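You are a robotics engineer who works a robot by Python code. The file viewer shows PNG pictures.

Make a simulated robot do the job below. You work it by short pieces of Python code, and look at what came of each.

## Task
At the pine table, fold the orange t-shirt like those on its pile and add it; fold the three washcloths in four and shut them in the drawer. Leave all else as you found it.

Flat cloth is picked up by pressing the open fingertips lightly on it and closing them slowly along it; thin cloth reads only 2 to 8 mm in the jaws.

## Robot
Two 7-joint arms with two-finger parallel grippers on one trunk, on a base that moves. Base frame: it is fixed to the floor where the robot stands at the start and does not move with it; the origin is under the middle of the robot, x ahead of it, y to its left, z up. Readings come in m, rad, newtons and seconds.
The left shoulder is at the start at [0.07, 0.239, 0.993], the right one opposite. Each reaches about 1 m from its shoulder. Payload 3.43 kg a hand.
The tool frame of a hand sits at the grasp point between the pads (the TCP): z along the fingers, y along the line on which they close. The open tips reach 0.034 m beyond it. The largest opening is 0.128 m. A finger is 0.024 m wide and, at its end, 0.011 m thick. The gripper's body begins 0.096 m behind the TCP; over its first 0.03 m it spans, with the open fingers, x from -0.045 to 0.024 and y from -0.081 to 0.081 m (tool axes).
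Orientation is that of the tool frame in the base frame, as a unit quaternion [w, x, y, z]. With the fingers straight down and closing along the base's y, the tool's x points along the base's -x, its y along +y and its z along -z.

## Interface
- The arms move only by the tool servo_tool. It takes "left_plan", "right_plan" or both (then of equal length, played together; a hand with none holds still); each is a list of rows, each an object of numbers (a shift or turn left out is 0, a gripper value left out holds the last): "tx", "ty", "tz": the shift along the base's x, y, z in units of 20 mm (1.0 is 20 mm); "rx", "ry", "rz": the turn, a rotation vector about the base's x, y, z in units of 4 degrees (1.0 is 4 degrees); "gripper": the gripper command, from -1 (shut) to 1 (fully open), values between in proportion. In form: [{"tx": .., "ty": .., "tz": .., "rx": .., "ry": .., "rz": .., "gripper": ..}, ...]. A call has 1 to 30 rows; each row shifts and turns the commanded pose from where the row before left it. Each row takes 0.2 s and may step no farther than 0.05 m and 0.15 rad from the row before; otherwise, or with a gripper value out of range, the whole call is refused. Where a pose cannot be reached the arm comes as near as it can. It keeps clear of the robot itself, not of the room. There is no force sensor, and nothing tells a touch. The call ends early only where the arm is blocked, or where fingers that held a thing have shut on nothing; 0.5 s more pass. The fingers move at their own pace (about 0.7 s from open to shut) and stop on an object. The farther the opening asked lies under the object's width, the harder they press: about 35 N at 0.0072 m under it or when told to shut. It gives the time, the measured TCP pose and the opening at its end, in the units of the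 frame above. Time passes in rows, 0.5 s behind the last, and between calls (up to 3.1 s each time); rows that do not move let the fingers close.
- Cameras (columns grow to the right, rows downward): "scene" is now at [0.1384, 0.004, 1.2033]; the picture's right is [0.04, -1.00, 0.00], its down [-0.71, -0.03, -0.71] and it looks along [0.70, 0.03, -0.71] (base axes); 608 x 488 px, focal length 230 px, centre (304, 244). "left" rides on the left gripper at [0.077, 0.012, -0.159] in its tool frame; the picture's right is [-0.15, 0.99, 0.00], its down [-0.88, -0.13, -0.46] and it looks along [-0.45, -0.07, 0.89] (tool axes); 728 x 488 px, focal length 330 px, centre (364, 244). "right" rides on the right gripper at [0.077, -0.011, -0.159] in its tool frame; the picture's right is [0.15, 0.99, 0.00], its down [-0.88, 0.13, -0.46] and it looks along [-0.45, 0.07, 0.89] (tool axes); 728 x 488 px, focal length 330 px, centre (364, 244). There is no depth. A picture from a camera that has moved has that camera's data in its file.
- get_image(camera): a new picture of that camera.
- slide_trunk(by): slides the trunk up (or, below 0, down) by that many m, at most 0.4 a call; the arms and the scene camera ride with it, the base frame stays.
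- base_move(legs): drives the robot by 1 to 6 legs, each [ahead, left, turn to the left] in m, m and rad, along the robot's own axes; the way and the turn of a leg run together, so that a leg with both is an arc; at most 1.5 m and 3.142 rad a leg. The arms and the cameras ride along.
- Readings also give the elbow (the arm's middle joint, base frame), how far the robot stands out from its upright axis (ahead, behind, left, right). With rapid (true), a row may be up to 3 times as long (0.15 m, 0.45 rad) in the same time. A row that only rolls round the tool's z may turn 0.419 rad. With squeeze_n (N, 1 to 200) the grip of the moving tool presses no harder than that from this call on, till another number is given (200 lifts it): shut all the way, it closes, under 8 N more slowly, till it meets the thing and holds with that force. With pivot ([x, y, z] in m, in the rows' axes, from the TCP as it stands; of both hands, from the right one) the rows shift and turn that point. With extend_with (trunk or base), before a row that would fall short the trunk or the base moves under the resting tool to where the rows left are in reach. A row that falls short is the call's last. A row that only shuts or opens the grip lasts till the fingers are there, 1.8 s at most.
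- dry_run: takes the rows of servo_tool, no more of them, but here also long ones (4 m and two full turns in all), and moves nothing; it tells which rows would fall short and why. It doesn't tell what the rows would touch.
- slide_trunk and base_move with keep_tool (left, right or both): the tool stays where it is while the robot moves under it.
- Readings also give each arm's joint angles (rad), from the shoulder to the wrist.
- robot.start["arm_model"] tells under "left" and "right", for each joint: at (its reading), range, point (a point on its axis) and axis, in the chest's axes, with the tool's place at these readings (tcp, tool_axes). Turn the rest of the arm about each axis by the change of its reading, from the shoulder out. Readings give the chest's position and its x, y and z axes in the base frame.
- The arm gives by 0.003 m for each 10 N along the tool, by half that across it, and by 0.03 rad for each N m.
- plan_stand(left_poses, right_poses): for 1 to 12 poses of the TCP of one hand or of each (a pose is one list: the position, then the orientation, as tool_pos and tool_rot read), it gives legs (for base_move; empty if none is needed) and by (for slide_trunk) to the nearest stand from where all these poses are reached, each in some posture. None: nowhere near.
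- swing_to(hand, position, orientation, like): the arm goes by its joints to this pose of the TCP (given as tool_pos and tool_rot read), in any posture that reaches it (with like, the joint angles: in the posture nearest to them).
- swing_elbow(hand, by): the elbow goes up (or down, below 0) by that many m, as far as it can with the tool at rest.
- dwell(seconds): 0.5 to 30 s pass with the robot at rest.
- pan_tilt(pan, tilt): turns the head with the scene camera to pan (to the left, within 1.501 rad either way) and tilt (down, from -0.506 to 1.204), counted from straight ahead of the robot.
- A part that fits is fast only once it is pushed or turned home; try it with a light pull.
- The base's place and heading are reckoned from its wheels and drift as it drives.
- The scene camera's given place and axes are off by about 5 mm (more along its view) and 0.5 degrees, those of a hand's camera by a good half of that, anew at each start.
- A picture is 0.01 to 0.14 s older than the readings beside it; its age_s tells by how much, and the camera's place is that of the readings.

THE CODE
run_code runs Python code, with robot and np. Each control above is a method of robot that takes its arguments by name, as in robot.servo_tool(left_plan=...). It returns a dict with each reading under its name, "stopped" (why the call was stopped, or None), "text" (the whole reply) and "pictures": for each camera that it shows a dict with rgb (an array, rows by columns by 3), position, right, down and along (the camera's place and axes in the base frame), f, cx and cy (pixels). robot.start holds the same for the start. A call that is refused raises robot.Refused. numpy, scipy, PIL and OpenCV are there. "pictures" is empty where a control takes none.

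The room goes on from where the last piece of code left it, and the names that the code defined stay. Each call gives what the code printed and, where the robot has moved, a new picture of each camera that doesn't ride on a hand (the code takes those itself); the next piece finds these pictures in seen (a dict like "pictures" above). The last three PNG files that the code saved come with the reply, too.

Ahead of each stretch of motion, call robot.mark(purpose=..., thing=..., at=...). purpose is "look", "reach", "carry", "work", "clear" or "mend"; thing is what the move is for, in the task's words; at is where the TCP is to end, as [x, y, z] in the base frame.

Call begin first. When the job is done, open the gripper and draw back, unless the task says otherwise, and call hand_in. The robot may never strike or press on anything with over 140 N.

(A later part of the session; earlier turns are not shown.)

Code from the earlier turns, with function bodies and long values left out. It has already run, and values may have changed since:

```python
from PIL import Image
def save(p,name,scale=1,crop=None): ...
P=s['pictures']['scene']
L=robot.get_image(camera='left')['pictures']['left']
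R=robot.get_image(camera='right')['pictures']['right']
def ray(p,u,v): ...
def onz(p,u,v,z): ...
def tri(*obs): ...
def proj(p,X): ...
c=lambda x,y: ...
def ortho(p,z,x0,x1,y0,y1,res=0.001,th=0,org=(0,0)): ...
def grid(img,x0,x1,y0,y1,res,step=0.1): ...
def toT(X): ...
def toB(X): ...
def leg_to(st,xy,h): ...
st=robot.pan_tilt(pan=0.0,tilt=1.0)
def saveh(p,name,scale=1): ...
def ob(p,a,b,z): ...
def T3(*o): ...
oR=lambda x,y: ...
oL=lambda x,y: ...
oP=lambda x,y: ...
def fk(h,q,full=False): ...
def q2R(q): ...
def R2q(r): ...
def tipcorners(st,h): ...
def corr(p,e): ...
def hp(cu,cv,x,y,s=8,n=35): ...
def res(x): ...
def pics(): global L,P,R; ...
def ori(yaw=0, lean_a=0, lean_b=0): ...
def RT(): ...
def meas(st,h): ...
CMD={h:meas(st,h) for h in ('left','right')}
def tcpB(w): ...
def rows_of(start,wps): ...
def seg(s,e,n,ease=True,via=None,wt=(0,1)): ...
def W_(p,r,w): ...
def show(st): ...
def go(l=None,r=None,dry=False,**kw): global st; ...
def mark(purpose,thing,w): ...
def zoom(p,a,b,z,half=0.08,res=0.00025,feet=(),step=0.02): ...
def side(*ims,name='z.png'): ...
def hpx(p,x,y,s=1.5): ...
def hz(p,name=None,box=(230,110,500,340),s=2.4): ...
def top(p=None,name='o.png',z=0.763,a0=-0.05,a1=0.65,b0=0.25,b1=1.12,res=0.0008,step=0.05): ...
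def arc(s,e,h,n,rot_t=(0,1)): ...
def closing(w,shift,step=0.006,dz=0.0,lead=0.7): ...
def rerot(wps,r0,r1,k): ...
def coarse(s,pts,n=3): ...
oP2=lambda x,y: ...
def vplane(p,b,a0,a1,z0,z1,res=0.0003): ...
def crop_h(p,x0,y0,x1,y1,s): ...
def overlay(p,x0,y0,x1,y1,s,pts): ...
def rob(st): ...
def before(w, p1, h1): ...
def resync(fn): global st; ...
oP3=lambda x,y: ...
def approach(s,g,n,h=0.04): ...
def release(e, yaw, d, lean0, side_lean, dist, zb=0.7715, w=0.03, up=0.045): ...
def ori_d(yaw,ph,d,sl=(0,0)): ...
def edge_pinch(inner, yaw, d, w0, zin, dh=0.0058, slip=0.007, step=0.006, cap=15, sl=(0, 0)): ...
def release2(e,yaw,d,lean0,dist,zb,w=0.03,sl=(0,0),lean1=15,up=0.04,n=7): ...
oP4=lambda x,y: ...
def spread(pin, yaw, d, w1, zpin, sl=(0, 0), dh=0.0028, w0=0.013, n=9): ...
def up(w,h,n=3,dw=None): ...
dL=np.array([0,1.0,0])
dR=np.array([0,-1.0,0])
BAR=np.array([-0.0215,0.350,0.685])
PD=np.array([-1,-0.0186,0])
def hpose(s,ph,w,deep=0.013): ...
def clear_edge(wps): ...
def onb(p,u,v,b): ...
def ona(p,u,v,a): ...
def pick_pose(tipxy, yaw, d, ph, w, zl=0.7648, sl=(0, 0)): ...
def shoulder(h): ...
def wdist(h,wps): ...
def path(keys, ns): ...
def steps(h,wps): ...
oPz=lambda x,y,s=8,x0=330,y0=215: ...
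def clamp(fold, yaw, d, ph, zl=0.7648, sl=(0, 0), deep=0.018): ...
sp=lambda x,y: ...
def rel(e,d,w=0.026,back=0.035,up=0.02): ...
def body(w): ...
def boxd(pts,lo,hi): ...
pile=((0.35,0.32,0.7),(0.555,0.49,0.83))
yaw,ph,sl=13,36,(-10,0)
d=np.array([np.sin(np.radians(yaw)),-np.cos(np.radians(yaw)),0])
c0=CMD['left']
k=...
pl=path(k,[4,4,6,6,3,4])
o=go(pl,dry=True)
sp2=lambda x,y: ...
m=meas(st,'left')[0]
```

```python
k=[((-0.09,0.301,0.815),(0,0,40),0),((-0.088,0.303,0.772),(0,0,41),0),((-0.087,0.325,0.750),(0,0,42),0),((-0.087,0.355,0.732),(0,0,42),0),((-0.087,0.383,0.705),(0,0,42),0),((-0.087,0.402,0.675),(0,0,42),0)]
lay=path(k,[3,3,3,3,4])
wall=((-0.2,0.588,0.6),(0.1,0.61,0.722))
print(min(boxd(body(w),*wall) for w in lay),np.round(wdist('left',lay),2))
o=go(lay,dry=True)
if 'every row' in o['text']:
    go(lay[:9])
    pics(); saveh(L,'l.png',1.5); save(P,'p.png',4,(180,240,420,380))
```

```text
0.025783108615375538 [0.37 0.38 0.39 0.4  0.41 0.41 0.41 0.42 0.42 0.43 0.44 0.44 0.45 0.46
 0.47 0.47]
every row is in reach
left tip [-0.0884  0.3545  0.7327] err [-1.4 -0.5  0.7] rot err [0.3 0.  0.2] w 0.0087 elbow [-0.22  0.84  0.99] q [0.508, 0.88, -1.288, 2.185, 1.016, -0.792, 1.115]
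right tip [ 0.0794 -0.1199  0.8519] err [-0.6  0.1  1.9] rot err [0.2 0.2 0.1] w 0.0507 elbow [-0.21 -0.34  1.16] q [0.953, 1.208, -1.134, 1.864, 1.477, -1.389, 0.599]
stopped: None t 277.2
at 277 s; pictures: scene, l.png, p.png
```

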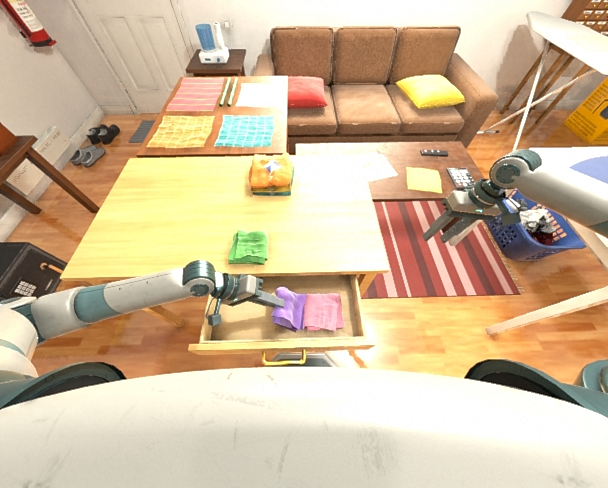

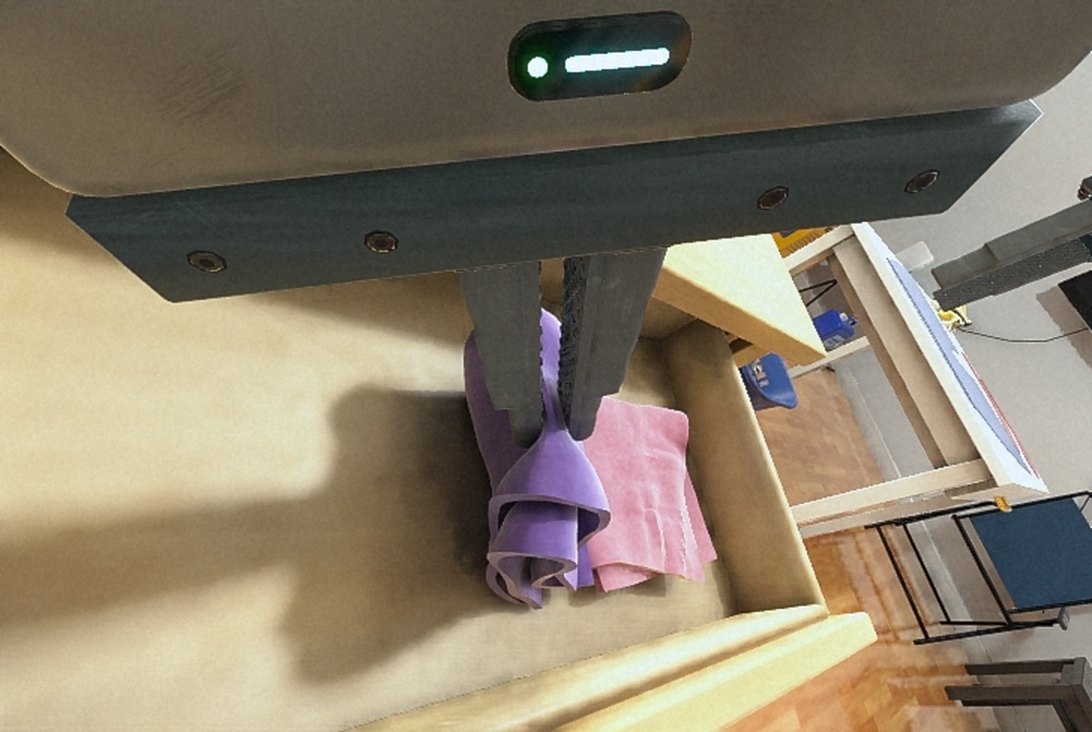

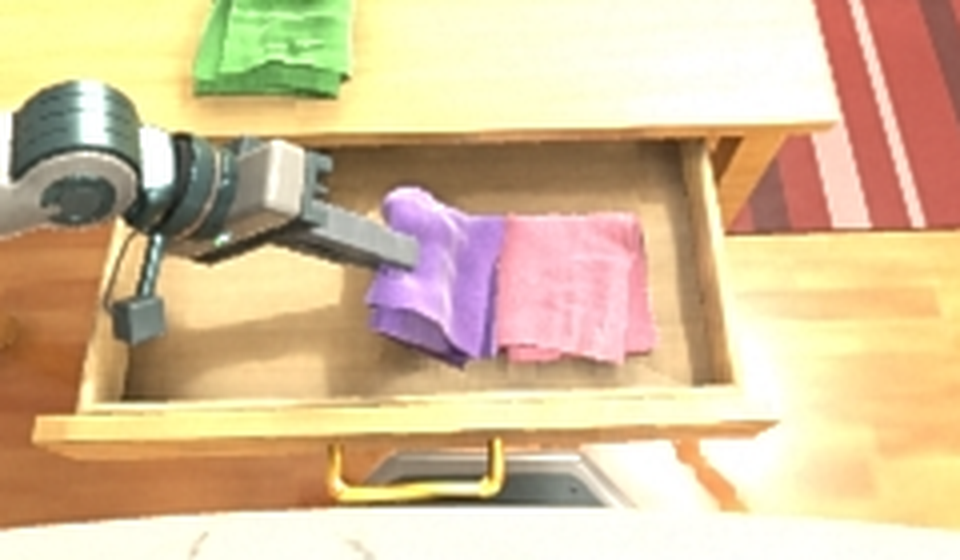

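```python
go(lay[9:])
pics(); saveh(L,'l.png',1.5); save(P,'p.png',4,(180,220,420,380))
top(P,'o.png',z=0.672,a0=-0.25,a1=0.05,b0=0.05,b1=0.65,res=0.0006,step=0.05)
```

```text
left tip [-0.0891  0.4015  0.6763] err [-2.1 -0.5  1.3] rot err [ 0.2 -0.   0.2] w 0.0087 elbow [-0.24  0.86  1.  ] q [0.468, 0.941, -1.333, 2.033, 1.157, -0.634, 0.866]
right tip [ 0.0793 -0.1198  0.852 ] err [-0.7  0.2  2. ] rot err [0.2 0.2 0.1] w 0.0507 elbow [-0.21 -0.34  1.16] q [0.953, 1.208, -1.134, 1.864, 1.477, -1.389, 0.599]
stopped: None t 279.0
at 279 s; pictures: scene, l.png, p.png, o.png
```

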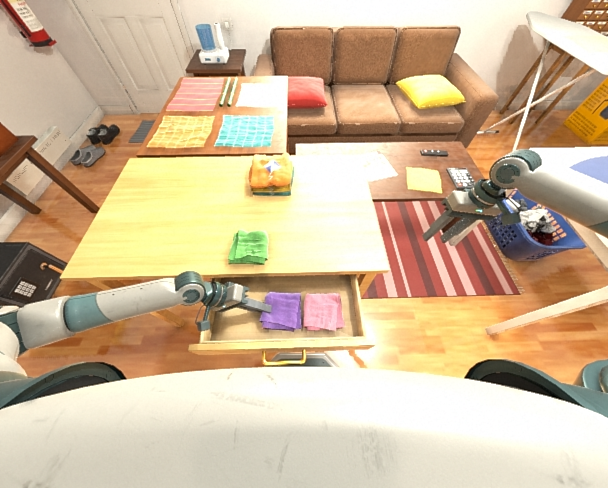

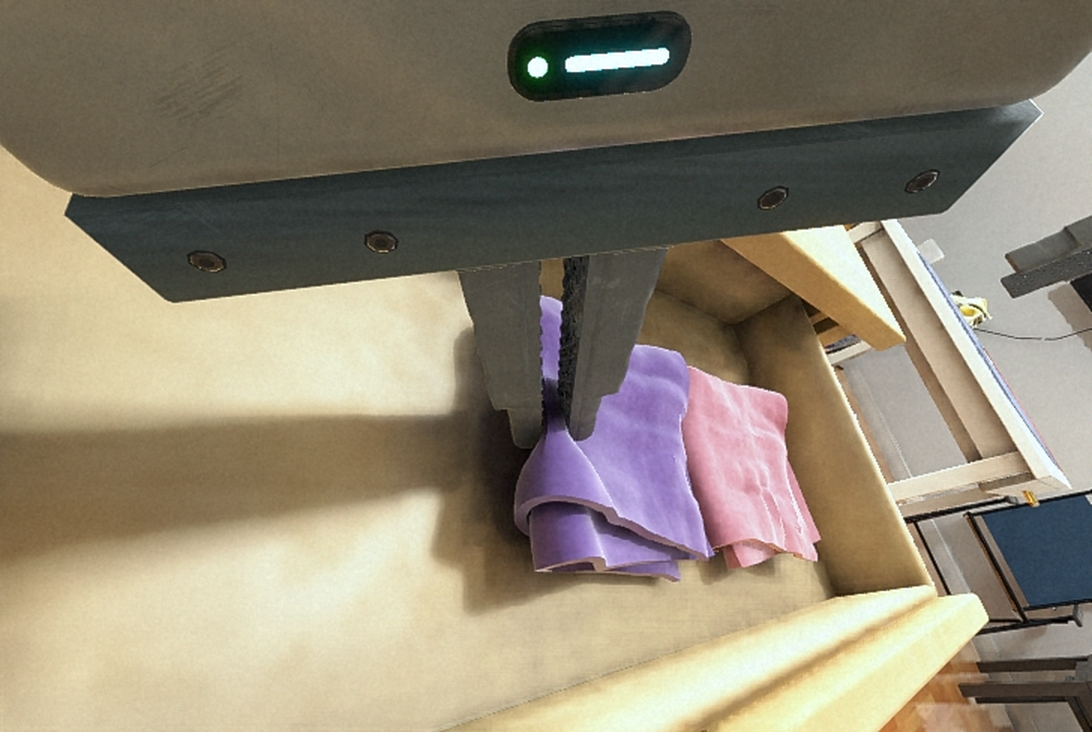

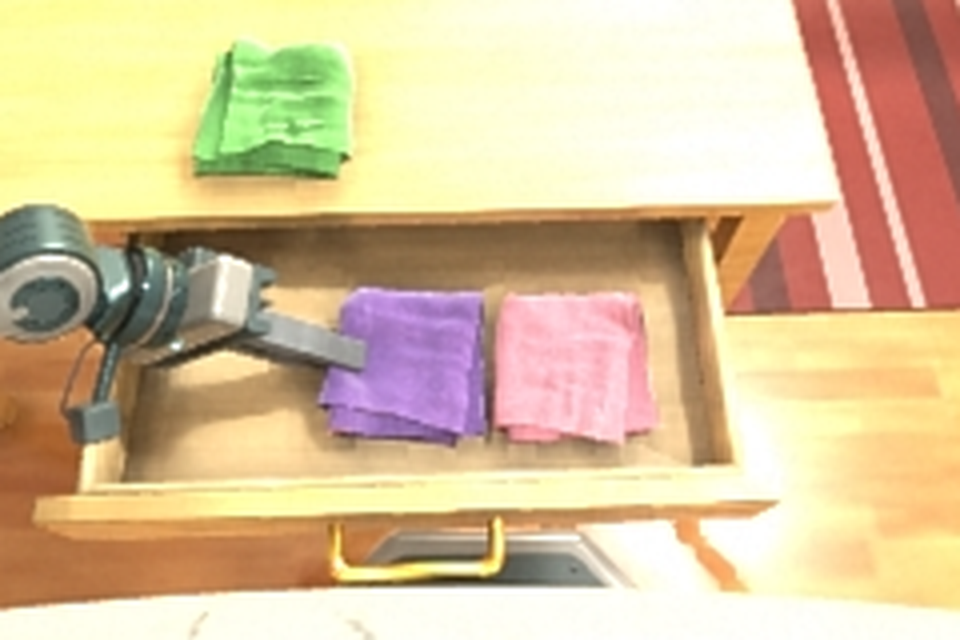

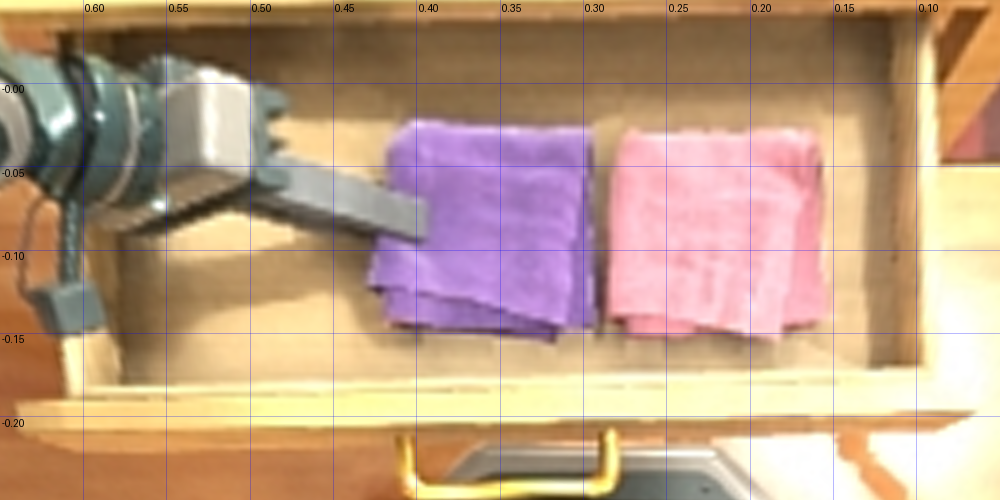

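```python
top(P,'o.png',z=0.772,a0=-0.02,a1=0.22,b0=0.34,b1=0.60,res=0.0003,step=0.02)
gf=np.array([0.10,0.41])
gpre=pick_pose(gf-dL[:2]*0.023 if hasattr(dL,'shape') else gf-np.array(dL[:2])*0.023,0,dL,45,0.05,0.777)
gcl=clamp(gf,0,dL,45)
def hposeR(s,ph,w,deep=0.013,yaw=91):
    o_=ori(yaw,-ph,0);return W_(BAR+PD*s+o_.apply([0,0,deep])+[0.001,0,-0.001],o_,w)
for yw in (91,-89):
    route=[gpre,gcl[-1],W_((0.08,0.47,0.91),ori(0,0,-42),0),W_((-0.087,0.56,0.90),ori(0,0,-42),0),W_((-0.087,0.56,0.78),ori(0,0,-42),0),W_((-0.087,0.46,0.675),ori(0,0,-42),0),W_((-0.1,0.42,0.78),ori(0,0,-35),0.03),
       W_((-0.2,0.37,0.78),ori(yw/2,-10,-15),0.03),hposeR(0.228,15,0.03,-0.05,yw),hposeR(0.228,15,0.03,0.013,yw),hposeR(0.11,30,0,0.013,yw),hposeR(0,45,0,0.013,yw)]
    print(np.round(wdist('right',route),2))
    o=go(None,route,dry=True)
```

```text
[0.56 0.58 0.53 0.46 0.51 0.52 0.42 0.35 0.39 0.43 0.46 0.51]
right hand would fall short: row 4, 5, 6, 7, 8, 9, 10, 11, 12 (row 4: the arm would meet the other arm; short by 0.019 m and 0.0 rad; another posture of the arm reaches the last pose; with extend_with the robot looks for a place from which the rows are in reach)
[0.56 0.58 0.53 0.46 0.51 0.52 0.42 0.35 0.39 0.43 0.46 0.51]
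right hand would fall short: row 4, 5, 6, 7, 8, 9, 10, 11, 12 (row 4: the arm would meet the other arm; short by 0.019 m and 0.0 rad; another posture of the arm reaches the last pose; with extend_with the robot looks for a place from which the rows are in reach)
at 279 s; pictures: scene, o.png
```

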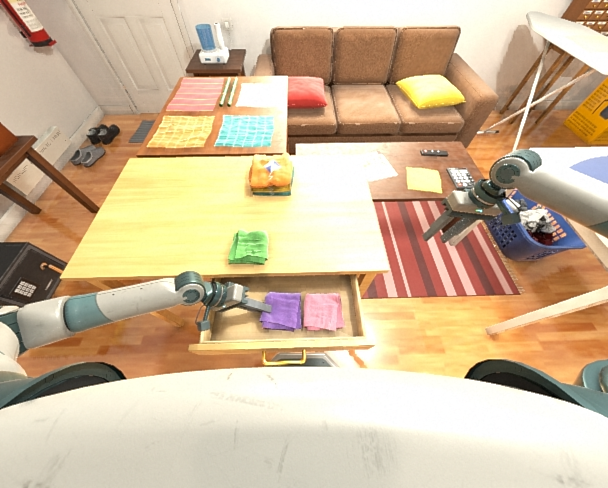

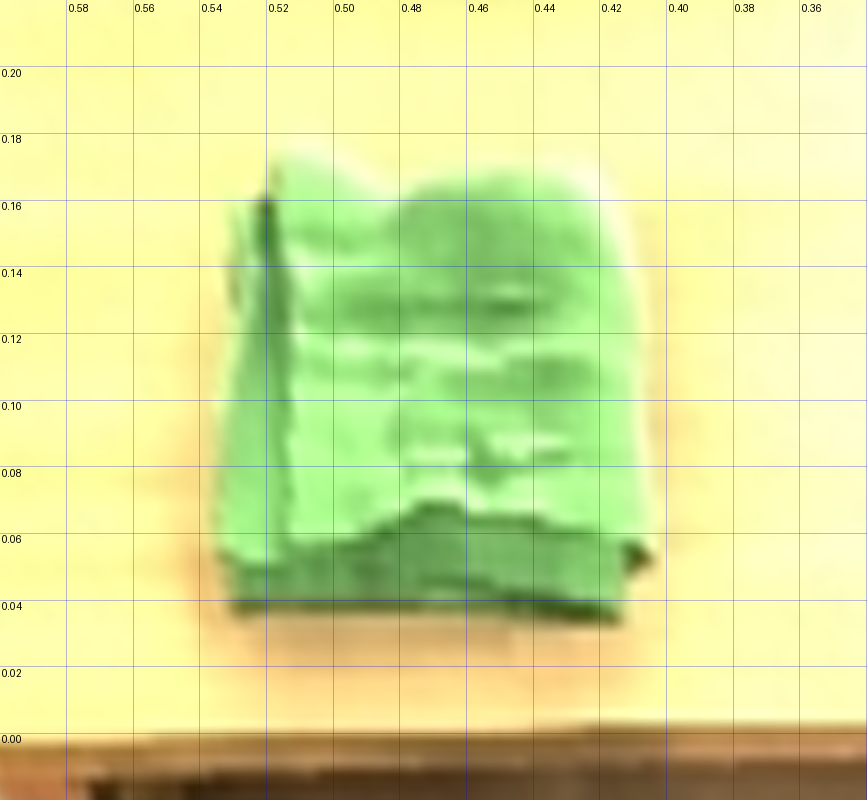

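```python
lpark=W_((-0.10,0.72,0.84),ori(0,0,15),0.05)
print(wdist('left',[lpark]))
for yw in (91,-89):
    route=[gpre,gcl[-1],W_((0.08,0.47,0.91),ori(0,0,-42),0),W_((-0.087,0.56,0.90),ori(0,0,-42),0),W_((-0.087,0.56,0.78),ori(0,0,-42),0),W_((-0.087,0.46,0.675),ori(0,0,-42),0),W_((-0.1,0.42,0.78),ori(0,0,-35),0.03),
       W_((-0.2,0.37,0.78),ori(yw/2,-10,-15),0.03),hposeR(0.228,15,0.03,-0.05,yw),hposeR(0.228,15,0.03,0.013,yw),hposeR(0.11,30,0,0.013,yw),hposeR(0,45,0,0.013,yw)]
    for a_,b_ in ((0,len(route)),):
        try: o=go([lpark],route,dry=True)
        except Exception as e: print(e)
```

```text
[0.4017]
right hand would fall short: row 9, 10 (row 9: the arm would meet the robot's body; short by 0.069 m and 0.733 rad; another posture of the arm reaches the last pose; with extend_with the robot looks for a place from which the rows are in reach)
right hand would fall short: row 9, 10, 11 (row 9: the arm would meet the robot's body; short by 0.075 m and 0.733 rad; another posture of the arm reaches the last pose; with extend_with the robot looks for a place from which the rows are in reach)
at 279 s; pictures: scene
```

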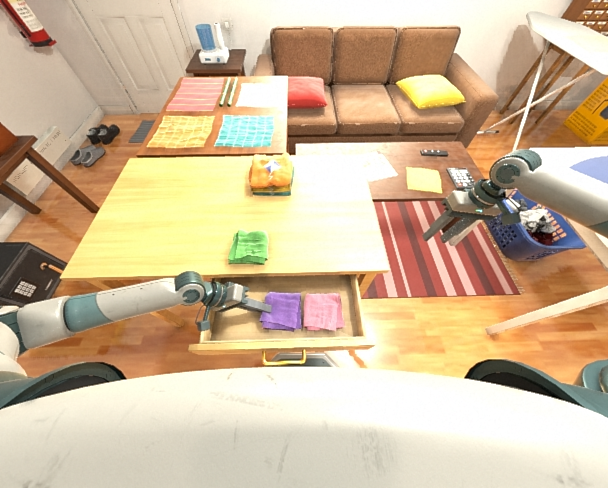

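```python
def hposeR(s,ph,w,deep=0.013,yaw=91,sb=0,db=0):
    o_=ori(yaw,-ph,sb);return W_(BAR+PD*s+o_.apply([0,0,deep])+[0.001,db,-0.001],o_,w)
import io,contextlib
def dry(l,r):
    with contextlib.redirect_stdout(io.StringIO()): o=go(l,r,dry=True)
    return o['text']
for yw in (91,-89):
  for ph0,sb in ((0,0),(0,-20),(8,-20)):
    route=[W_((-0.1,0.42,0.78),ori(0,0,-35),0.03),
       W_((-0.18,0.37,0.78),ori(yw/2,0,-25),0.03),hposeR(0.228,ph0,0.03,-0.05,yw,sb),hposeR(0.228,ph0,0.03,0.013,yw,sb),hposeR(0.15,ph0+12,0,0.013,yw,sb),hposeR(0.07,ph0+25,0,0.013,yw,sb),hposeR(0,42,0,0.013,yw,sb)]
    print(yw,ph0,sb,np.round(wdist('right',route),2),dry([lpark],route)[:140])
```

```text
91 0 0 [0.42 0.36 0.4  0.44 0.45 0.48 0.51] every row is in reach
91 0 -20 [0.42 0.36 0.34 0.4  0.41 0.44 0.48] every row is in reach
91 8 -20 [0.42 0.36 0.33 0.39 0.41 0.44 0.48] every row is in reach
-89 0 0 [0.42 0.36 0.4  0.44 0.45 0.48 0.51] right hand would fall short: row 3, 4 (row 3: joint 6, 7 at its end (1 is at the shoulder); short by 0.027 m and 0.297 rad; another posture 
-89 0 -20 [0.42 0.36 0.34 0.4  0.41 0.44 0.48] every row is in reach
-89 8 -20 [0.42 0.36 0.33 0.39 0.41 0.44 0.48] every row is in reach
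at 279 s; pictures: scene
```

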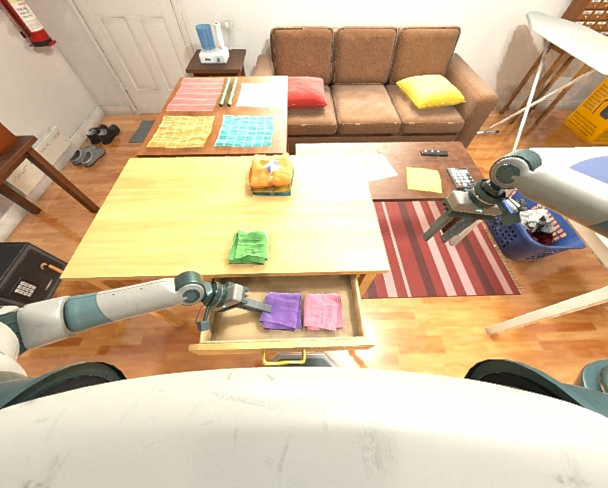

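```python
r1=rel(CMD['left'],dR,back=0.026,up=0.024)
r2=seg(r1[-1],lpark,14,via=[(-0.09,0.44,0.80),(-0.095,0.55,0.85)],wt=(0.3,0.9))
lp=r1+r2
print([round(boxd(body(w),*wall),3) for w in lp], np.round(wdist('left',lp),3).min())
gf=np.array([0.10,0.409]);gph=45
gpre=pick_pose(gf-np.array(dL[:2])*0.023,0,dL,gph,0.05,0.776)
rp=seg(CMD['right'],gpre,20,via=[(0.09,0.15,0.87),(0.10,0.36,0.85)])
print(steps('left',lp),steps('right',rp))
t=dry(lp,rp);print(t)
if 'every row' in t:
    mark('clear','lilac washcloth',r1[-1])
    go(r1)
    pics(); saveh(L,'l0.png',1.5)
```

```text
[np.float64(0.031), np.float64(0.035), np.float64(0.035), np.float64(0.036), np.float64(0.033), np.float64(0.033), np.float64(0.045), np.float64(0.061), np.float64(0.081), np.float64(0.103), np.float64(0.125), np.float64(0.147), np.float64(0.17), np.float64(0.193), np.float64(0.216), np.float64(0.239), np.float64(0.252), np.float64(0.263), np.float64(0.27), np.float64(0.273)] 0.356
(np.float64(0.032), np.float64(0.042)) (np.float64(0.038), np.float64(0.038))
every row is in reach
left tip [-0.0893  0.4206  0.7074] err [-2.3 -0.7  1.4] rot err [0.1 0.1 0.2] w 0.0258 elbow [-0.24  0.88  1.03] q [0.49, 1.012, -1.314, 2.107, 1.203, -0.656, 0.866]
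right tip [ 0.0793 -0.1197  0.8521] err [-0.7  0.3  2.1] rot err [0.2 0.2 0.1] w 0.0507 elbow [-0.21 -0.34  1.16] q [0.953, 1.208, -1.134, 1.864, 1.477, -1.389, 0.599]
stopped: None t 280.7
at 281 s; pictures: scene, l0.png
```

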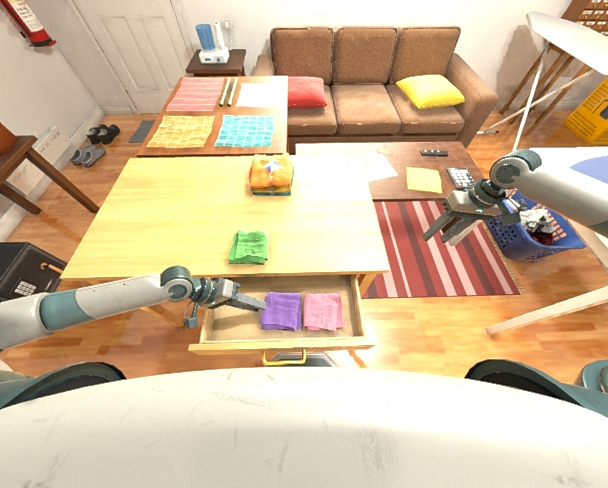

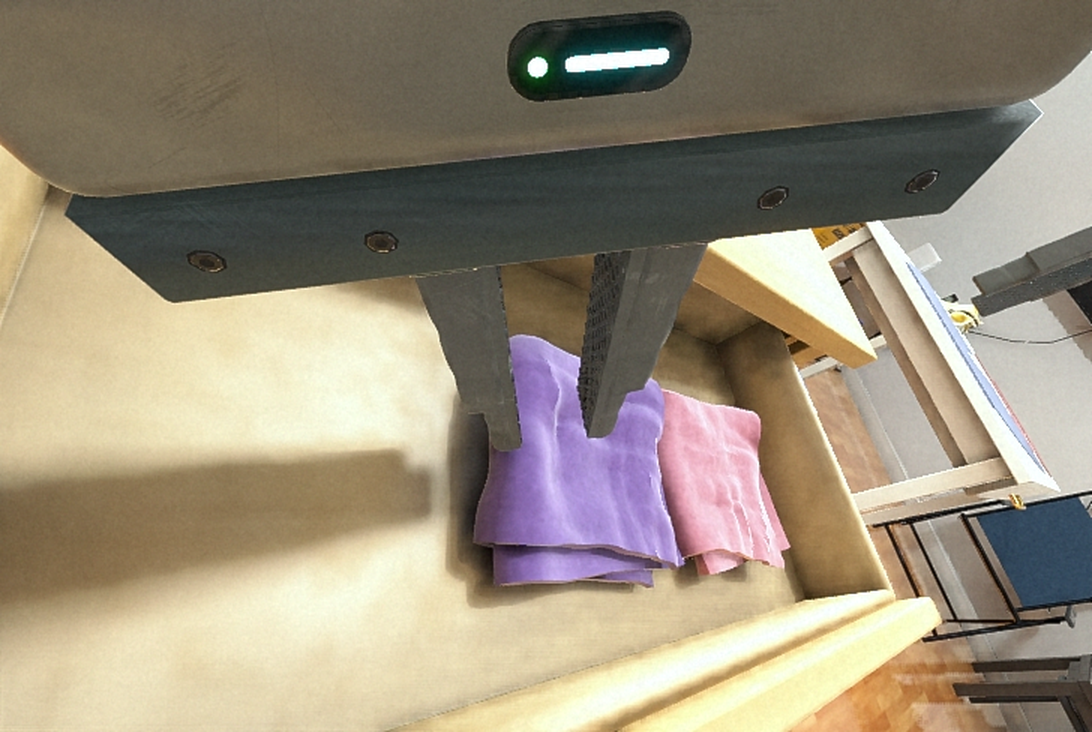

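```python
t=dry(r2,rp);print(t)
if 'every row' in t:
    mark('reach','green washcloth',gpre)
    go(r2,rp)
    pics(); saveh(R,'r.png',1.5)
    top(R,'o.png',z=0.772,a0=-0.02,a1=0.22,b0=0.34,b1=0.60,res=0.0003,step=0.02)
```

```text
every row is in reach
left tip [-0.1023  0.7199  0.8409] err [-2.3 -0.1  0.9] rot err [-0.1  0.  -0.1] w 0.0497 elbow [-0.36  0.96  1.25] q [0.66, 1.623, -1.176, 2.257, 1.494, -0.991, 0.593]
right tip [0.0995 0.4039 0.7957] err [-0.5  0.2  2.1] rot err [-0.1  0.1  0. ] w 0.0507 elbow [-0.07 -0.08  0.97] q [0.792, 0.394, -1.176, 1.707, 1.248, -0.981, 1.03]
stopped: None t 285.7
at 286 s; pictures: scene, r.png, o.png
```

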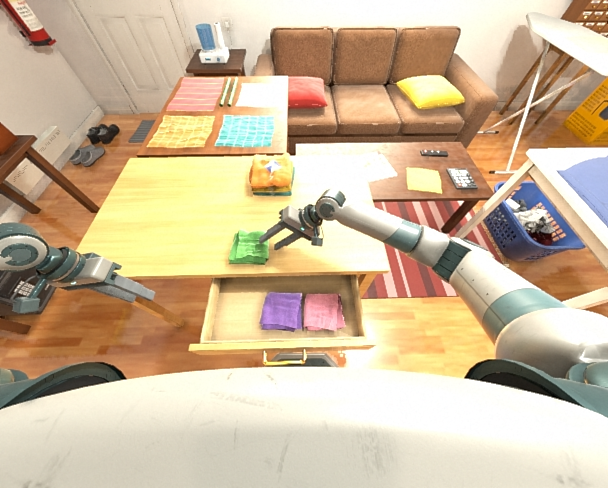

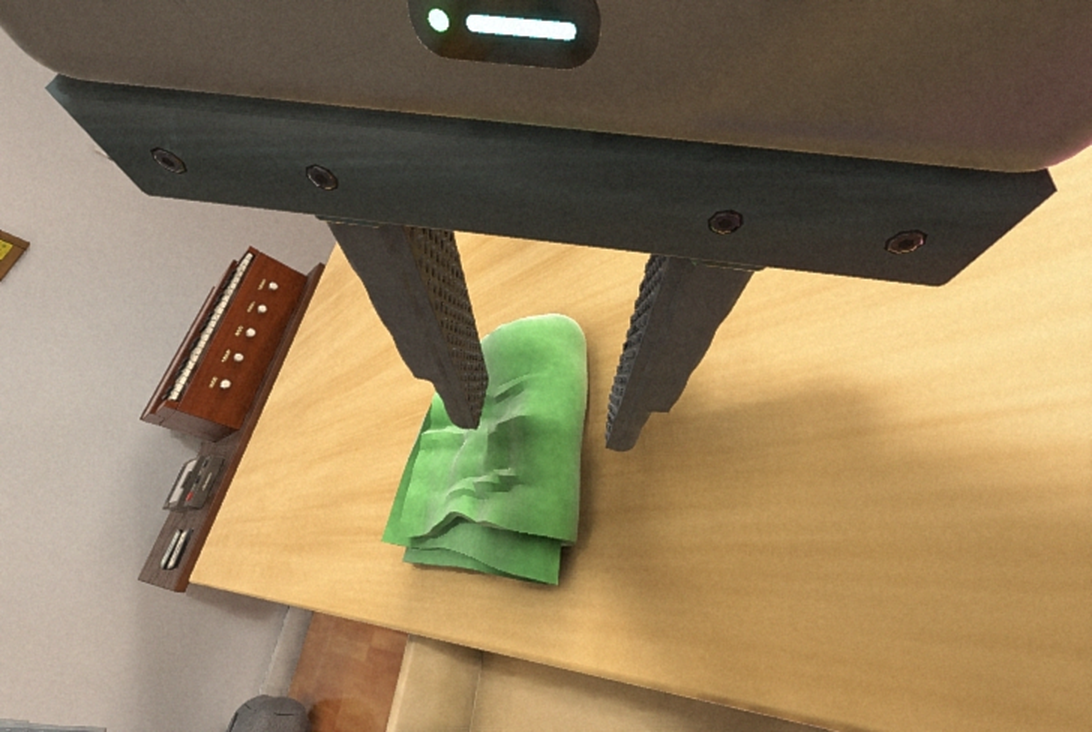

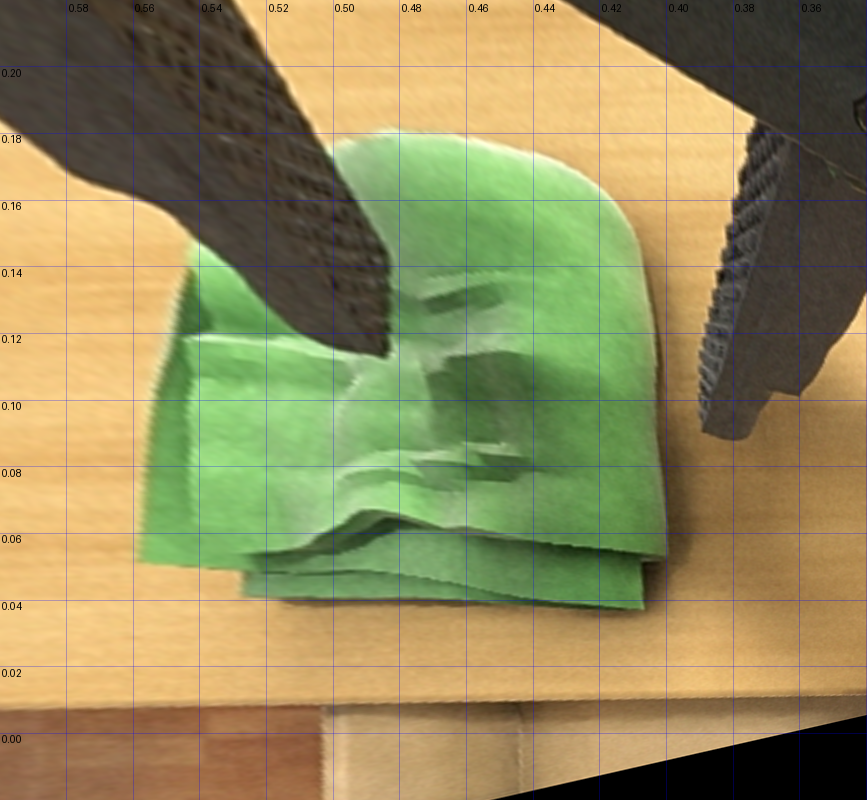

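```python
gf=np.array([0.10,0.406])
gcl=clamp(gf,0,dL,gph,zl=0.7648,deep=0.020)
pl=seg(CMD['right'],gcl[0],2)+gcl[1:]
t=dry(None,pl);print(t)
if 'every row' in t:
    mark('reach','green washcloth',pl[-1])
    go(None,pl)
    pics(); saveh(R,'r.png',1.5); save(P,'p.png',6,(200,190,330,290))
```

```text
every row is in reach
left tip [-0.1025  0.7196  0.8409] err [-2.5 -0.4  0.9] rot err [-0.1  0.  -0.1] w 0.0497 elbow [-0.36  0.96  1.25] q [0.66, 1.621, -1.176, 2.257, 1.494, -0.991, 0.593]
right tip [0.0992 0.4298 0.7726] err [-0.8 -0.1  4. ] rot err [ 0.4 -0.   0.2] w 0.0099 elbow [-0.07 -0.06  0.96] q [0.77, 0.333, -1.192, 1.63, 1.222, -0.948, 1.0]
stopped: None t 288.1
at 288 s; pictures: scene, r.png, p.png
```

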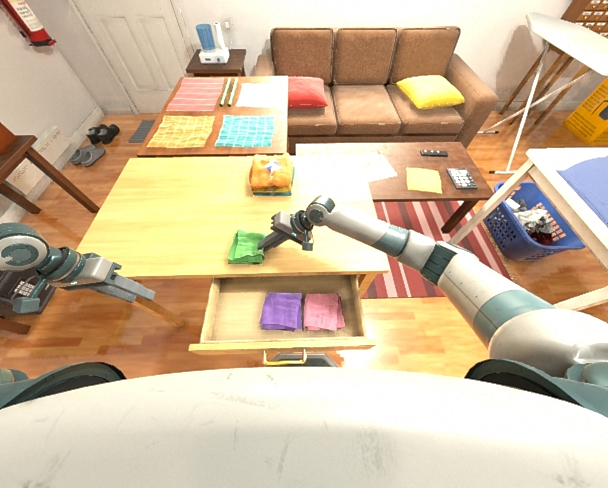

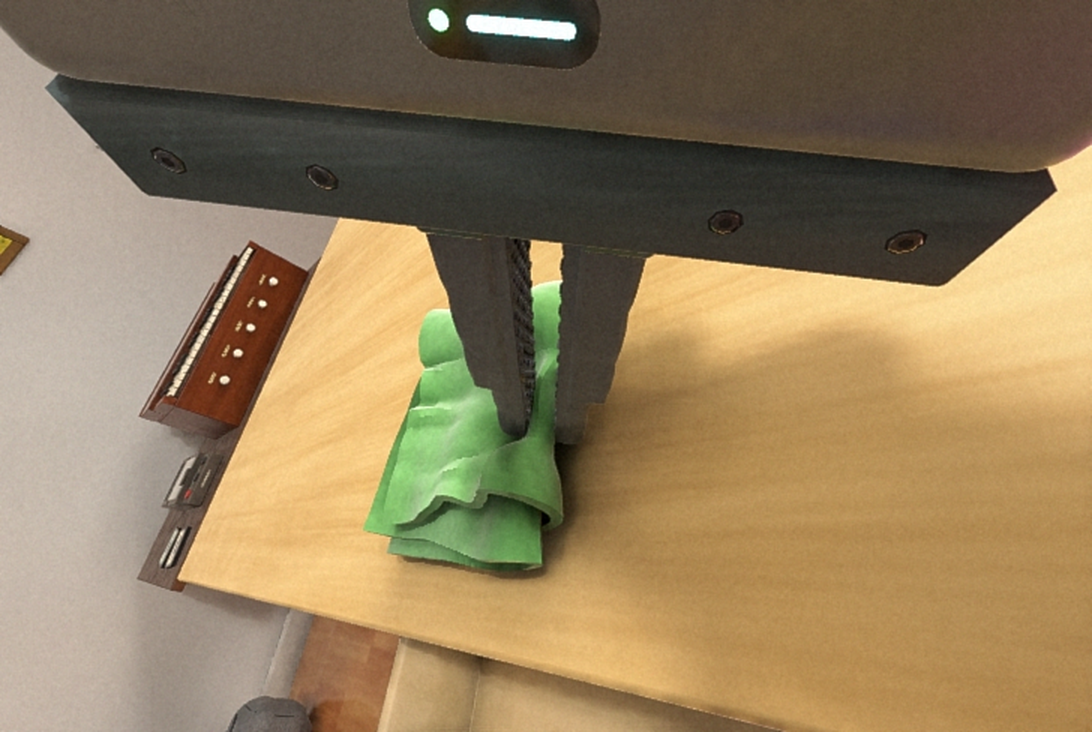

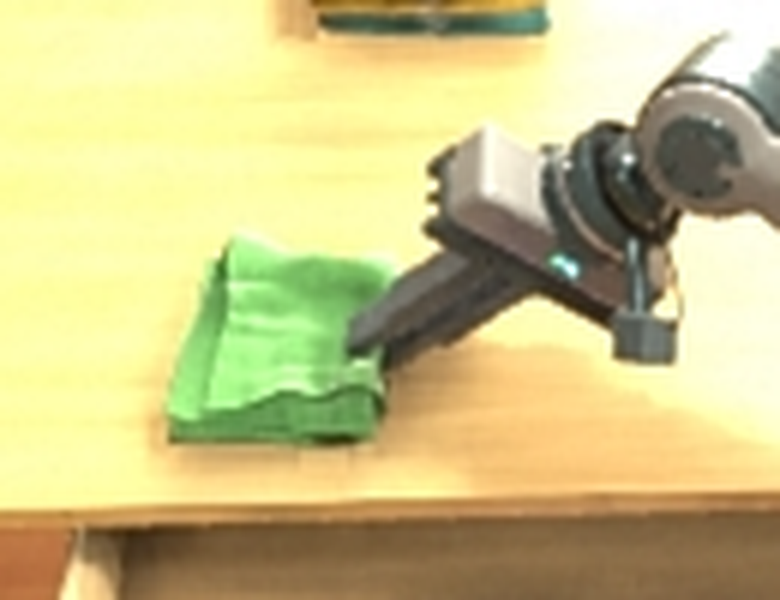

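```python
c0=CMD['right']
k=[(c0[0],(0,0,-45),0),((0.098,0.452,0.84),(0,0,-42),0),((0.07,0.485,0.905),(0,0,-40),0),((-0.01,0.51,0.918),(0,0,-38),0),((-0.078,0.53,0.905),(0,0,-37),0),((-0.088,0.538,0.855),(0,0,-36),0),((-0.088,0.54,0.82),(0,0,-36),0)]
pl=path(k,[4,4,3,3,3,3])
print(steps('right',pl),np.round(wdist('right',pl),3).min())
t=dry(None,pl);print(t)
if 'every row' in t:
    mark('carry','green washcloth into the drawer',W_((-0.087,0.456,0.678),ori(0,0,-38),0))
    go(None,pl)
    pics(); saveh(R,'r.png',1.5); save(P,'p.png',6,(170,250,330,370))
```

```text
(np.float64(0.032), np.float64(0.017)) 0.446
every row is in reach
left tip [-0.1024  0.7199  0.8409] err [-2.4 -0.1  0.9] rot err [-0.1  0.  -0.1] w 0.0497 elbow [-0.36  0.96  1.25] q [0.663, 1.623, -1.173, 2.26, 1.496, -0.997, 0.595]
right tip [-0.0893  0.5405  0.822 ] err [-1.3  0.5  2. ] rot err [0.1 0.1 0.2] w 0.0091 elbow [-0.06  0.06  0.95] q [0.805, 0.075, -1.442, 2.002, 0.756, -1.279, 1.747]
stopped: None t 292.5
at 293 s; pictures: scene, r.png, p.png
```

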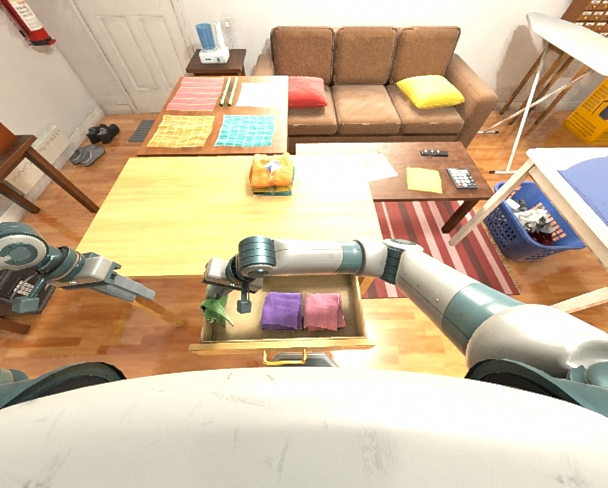

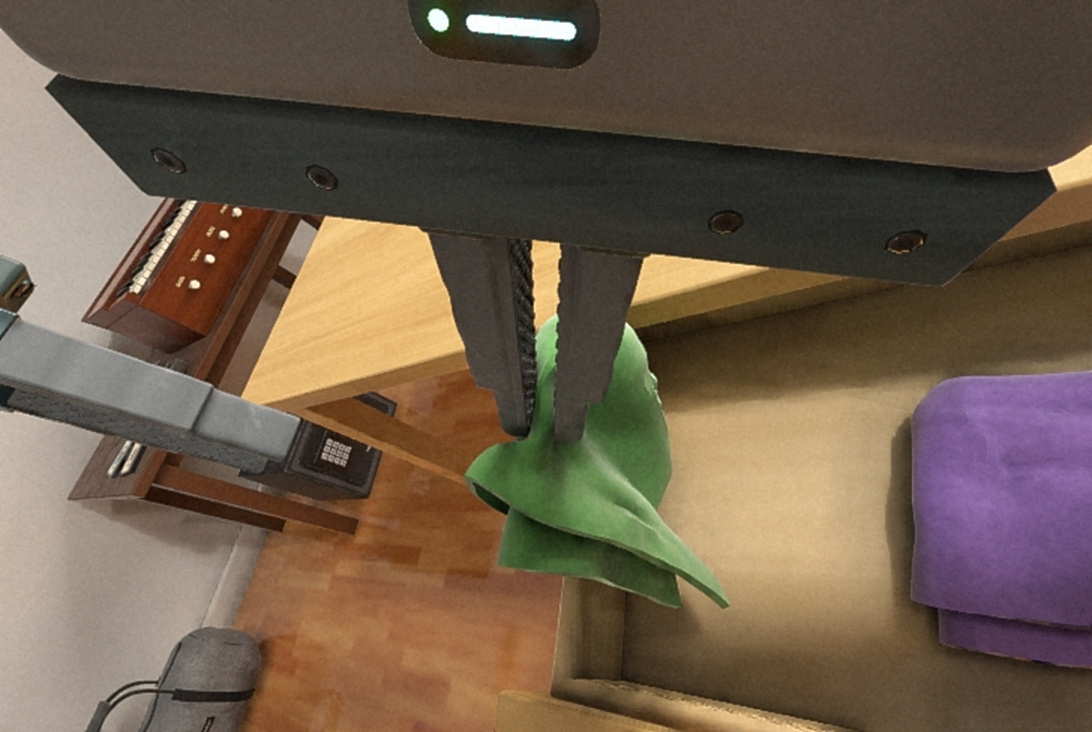

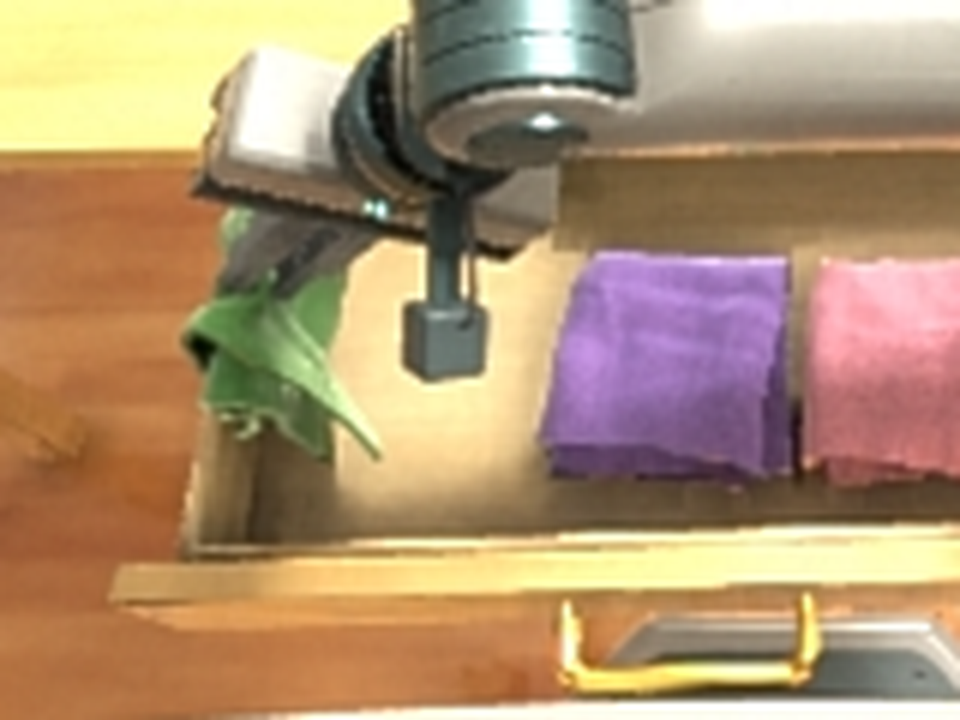

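```python
sp3=lambda x,y:(P,170+x/6,250+y/6)
m=meas(st,'right')[0];print(m)
for a_,b_ in (((727,605),(379,458)),((679,606),(330,461)),((498,566),(203,404)),((466,477),(180,338)),((668,470),(345,290))):
    x,e=T3(hpx(R,*a_),sp3(*b_));print(np.round(x,3),np.round(x-m,3),e)
saveh(R,'r.png',1.5)
Image.open('r.png').crop((420,280,800,660)).resize((1140,1140),Image.LANCZOS).save('r2.png')
saveh(L,'l.png',1.5)
```

```text
[-0.0893  0.5405  0.822 ]
[-0.145  0.507  0.7  ] [-0.055 -0.034 -0.122] [0.0001 0.0001]
[-0.148  0.529  0.707] [-0.059 -0.012 -0.115] [0.0005 0.0005]
[-0.149  0.554  0.818] [-0.059  0.014 -0.004] [0.0001 0.0001]
[-0.121  0.565  0.833] [-0.032  0.025  0.011] [0.0024 0.0024]
[-0.088  0.514  0.768] [ 0.001 -0.027 -0.054] [0.0093 0.0093]
at 293 s; pictures: r.png, r2.png, l.png
```

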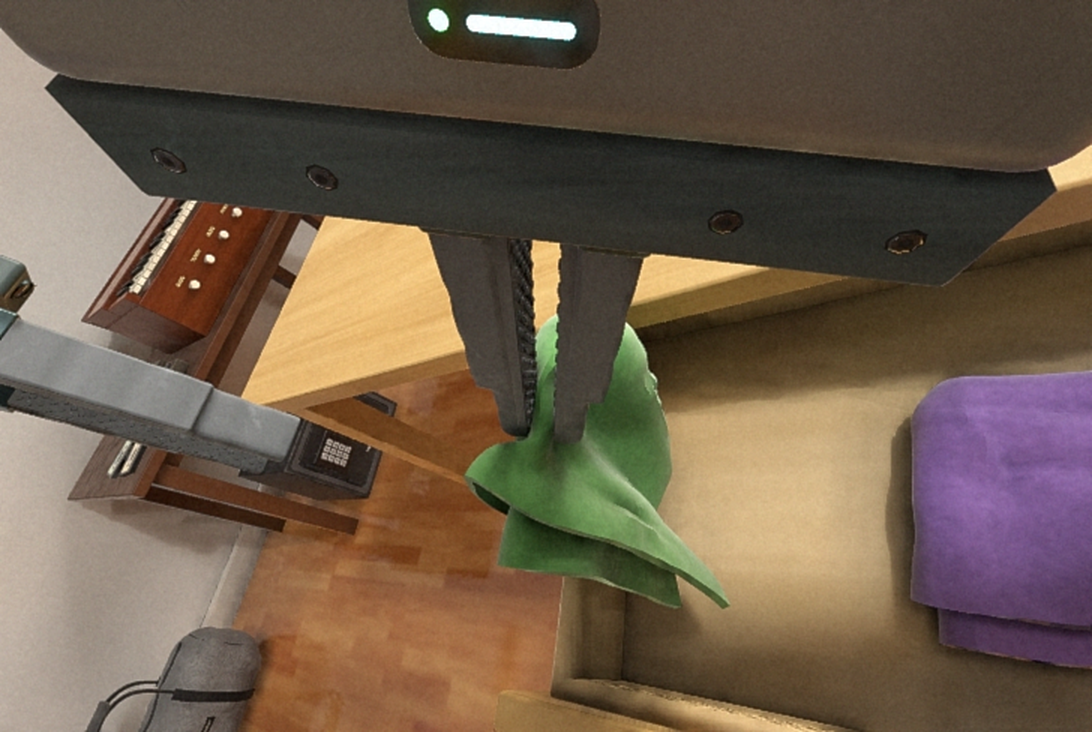

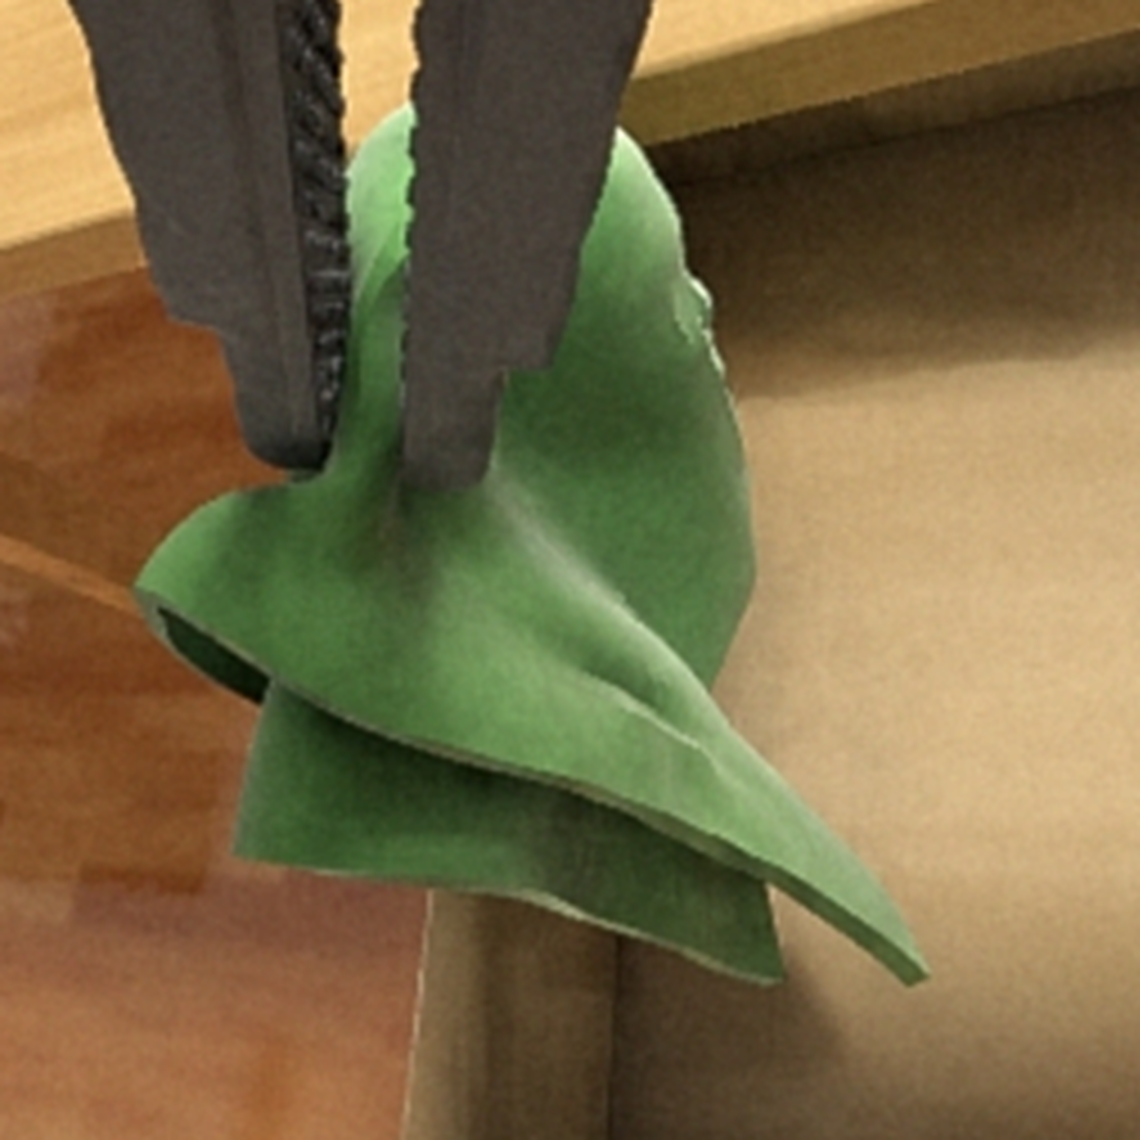

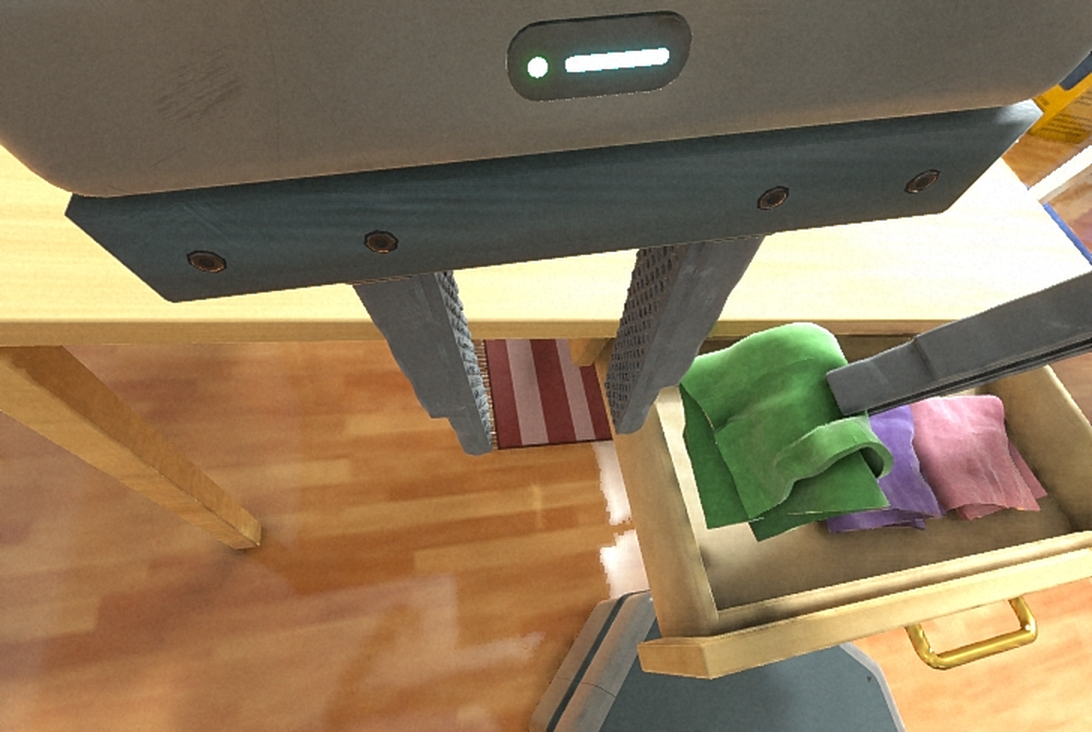

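```python
for px,a_ in (((682,380),-0.03),((708,528),-0.145),((765,505),-0.135),((757,540),-0.148)): print(ona(*hpx(L,*px),a_))
k=[((-0.088,0.54,0.82),(0,0,-36),0),((-0.087,0.550,0.795),(0,0,-41),0),((-0.087,0.545,0.772),(0,0,-44),0),((-0.087,0.512,0.760),(0,0,-45),0),((-0.087,0.478,0.744),(0,0,-45),0)]
lay=path(k,[3,2,3,4])
t=dry(None,lay);print(t)
if 'every row' in t:
    go(None,lay)
    pics(); saveh(R,'r.png',1.5); saveh(L,'l.png',1.5); save(P,'p.png',6,(170,250,330,370))
```

```text
[-0.03    0.5711  0.7271]
[-0.145   0.6188  0.7779]
[-0.135   0.5714  0.7706]
[-0.148   0.5361  0.7084]
every row is in reach
left tip [-0.1024  0.7198  0.8409] err [-2.4 -0.2  0.9] rot err [-0.1  0.  -0.1] w 0.0497 elbow [-0.36  0.96  1.25] q [0.661, 1.621, -1.175, 2.257, 1.494, -0.993, 0.593]
right tip [-0.0881  0.4785  0.746 ] err [-1.1  0.5  2. ] rot err [0.1 0.1 0. ] w 0.009 elbow [-0.11 -0.05  0.92] q [0.648, 0.325, -1.471, 1.991, 0.695, -0.915, 1.555]
stopped: None t 295.7
at 296 s; pictures: scene, r.png, l.png, p.png
```

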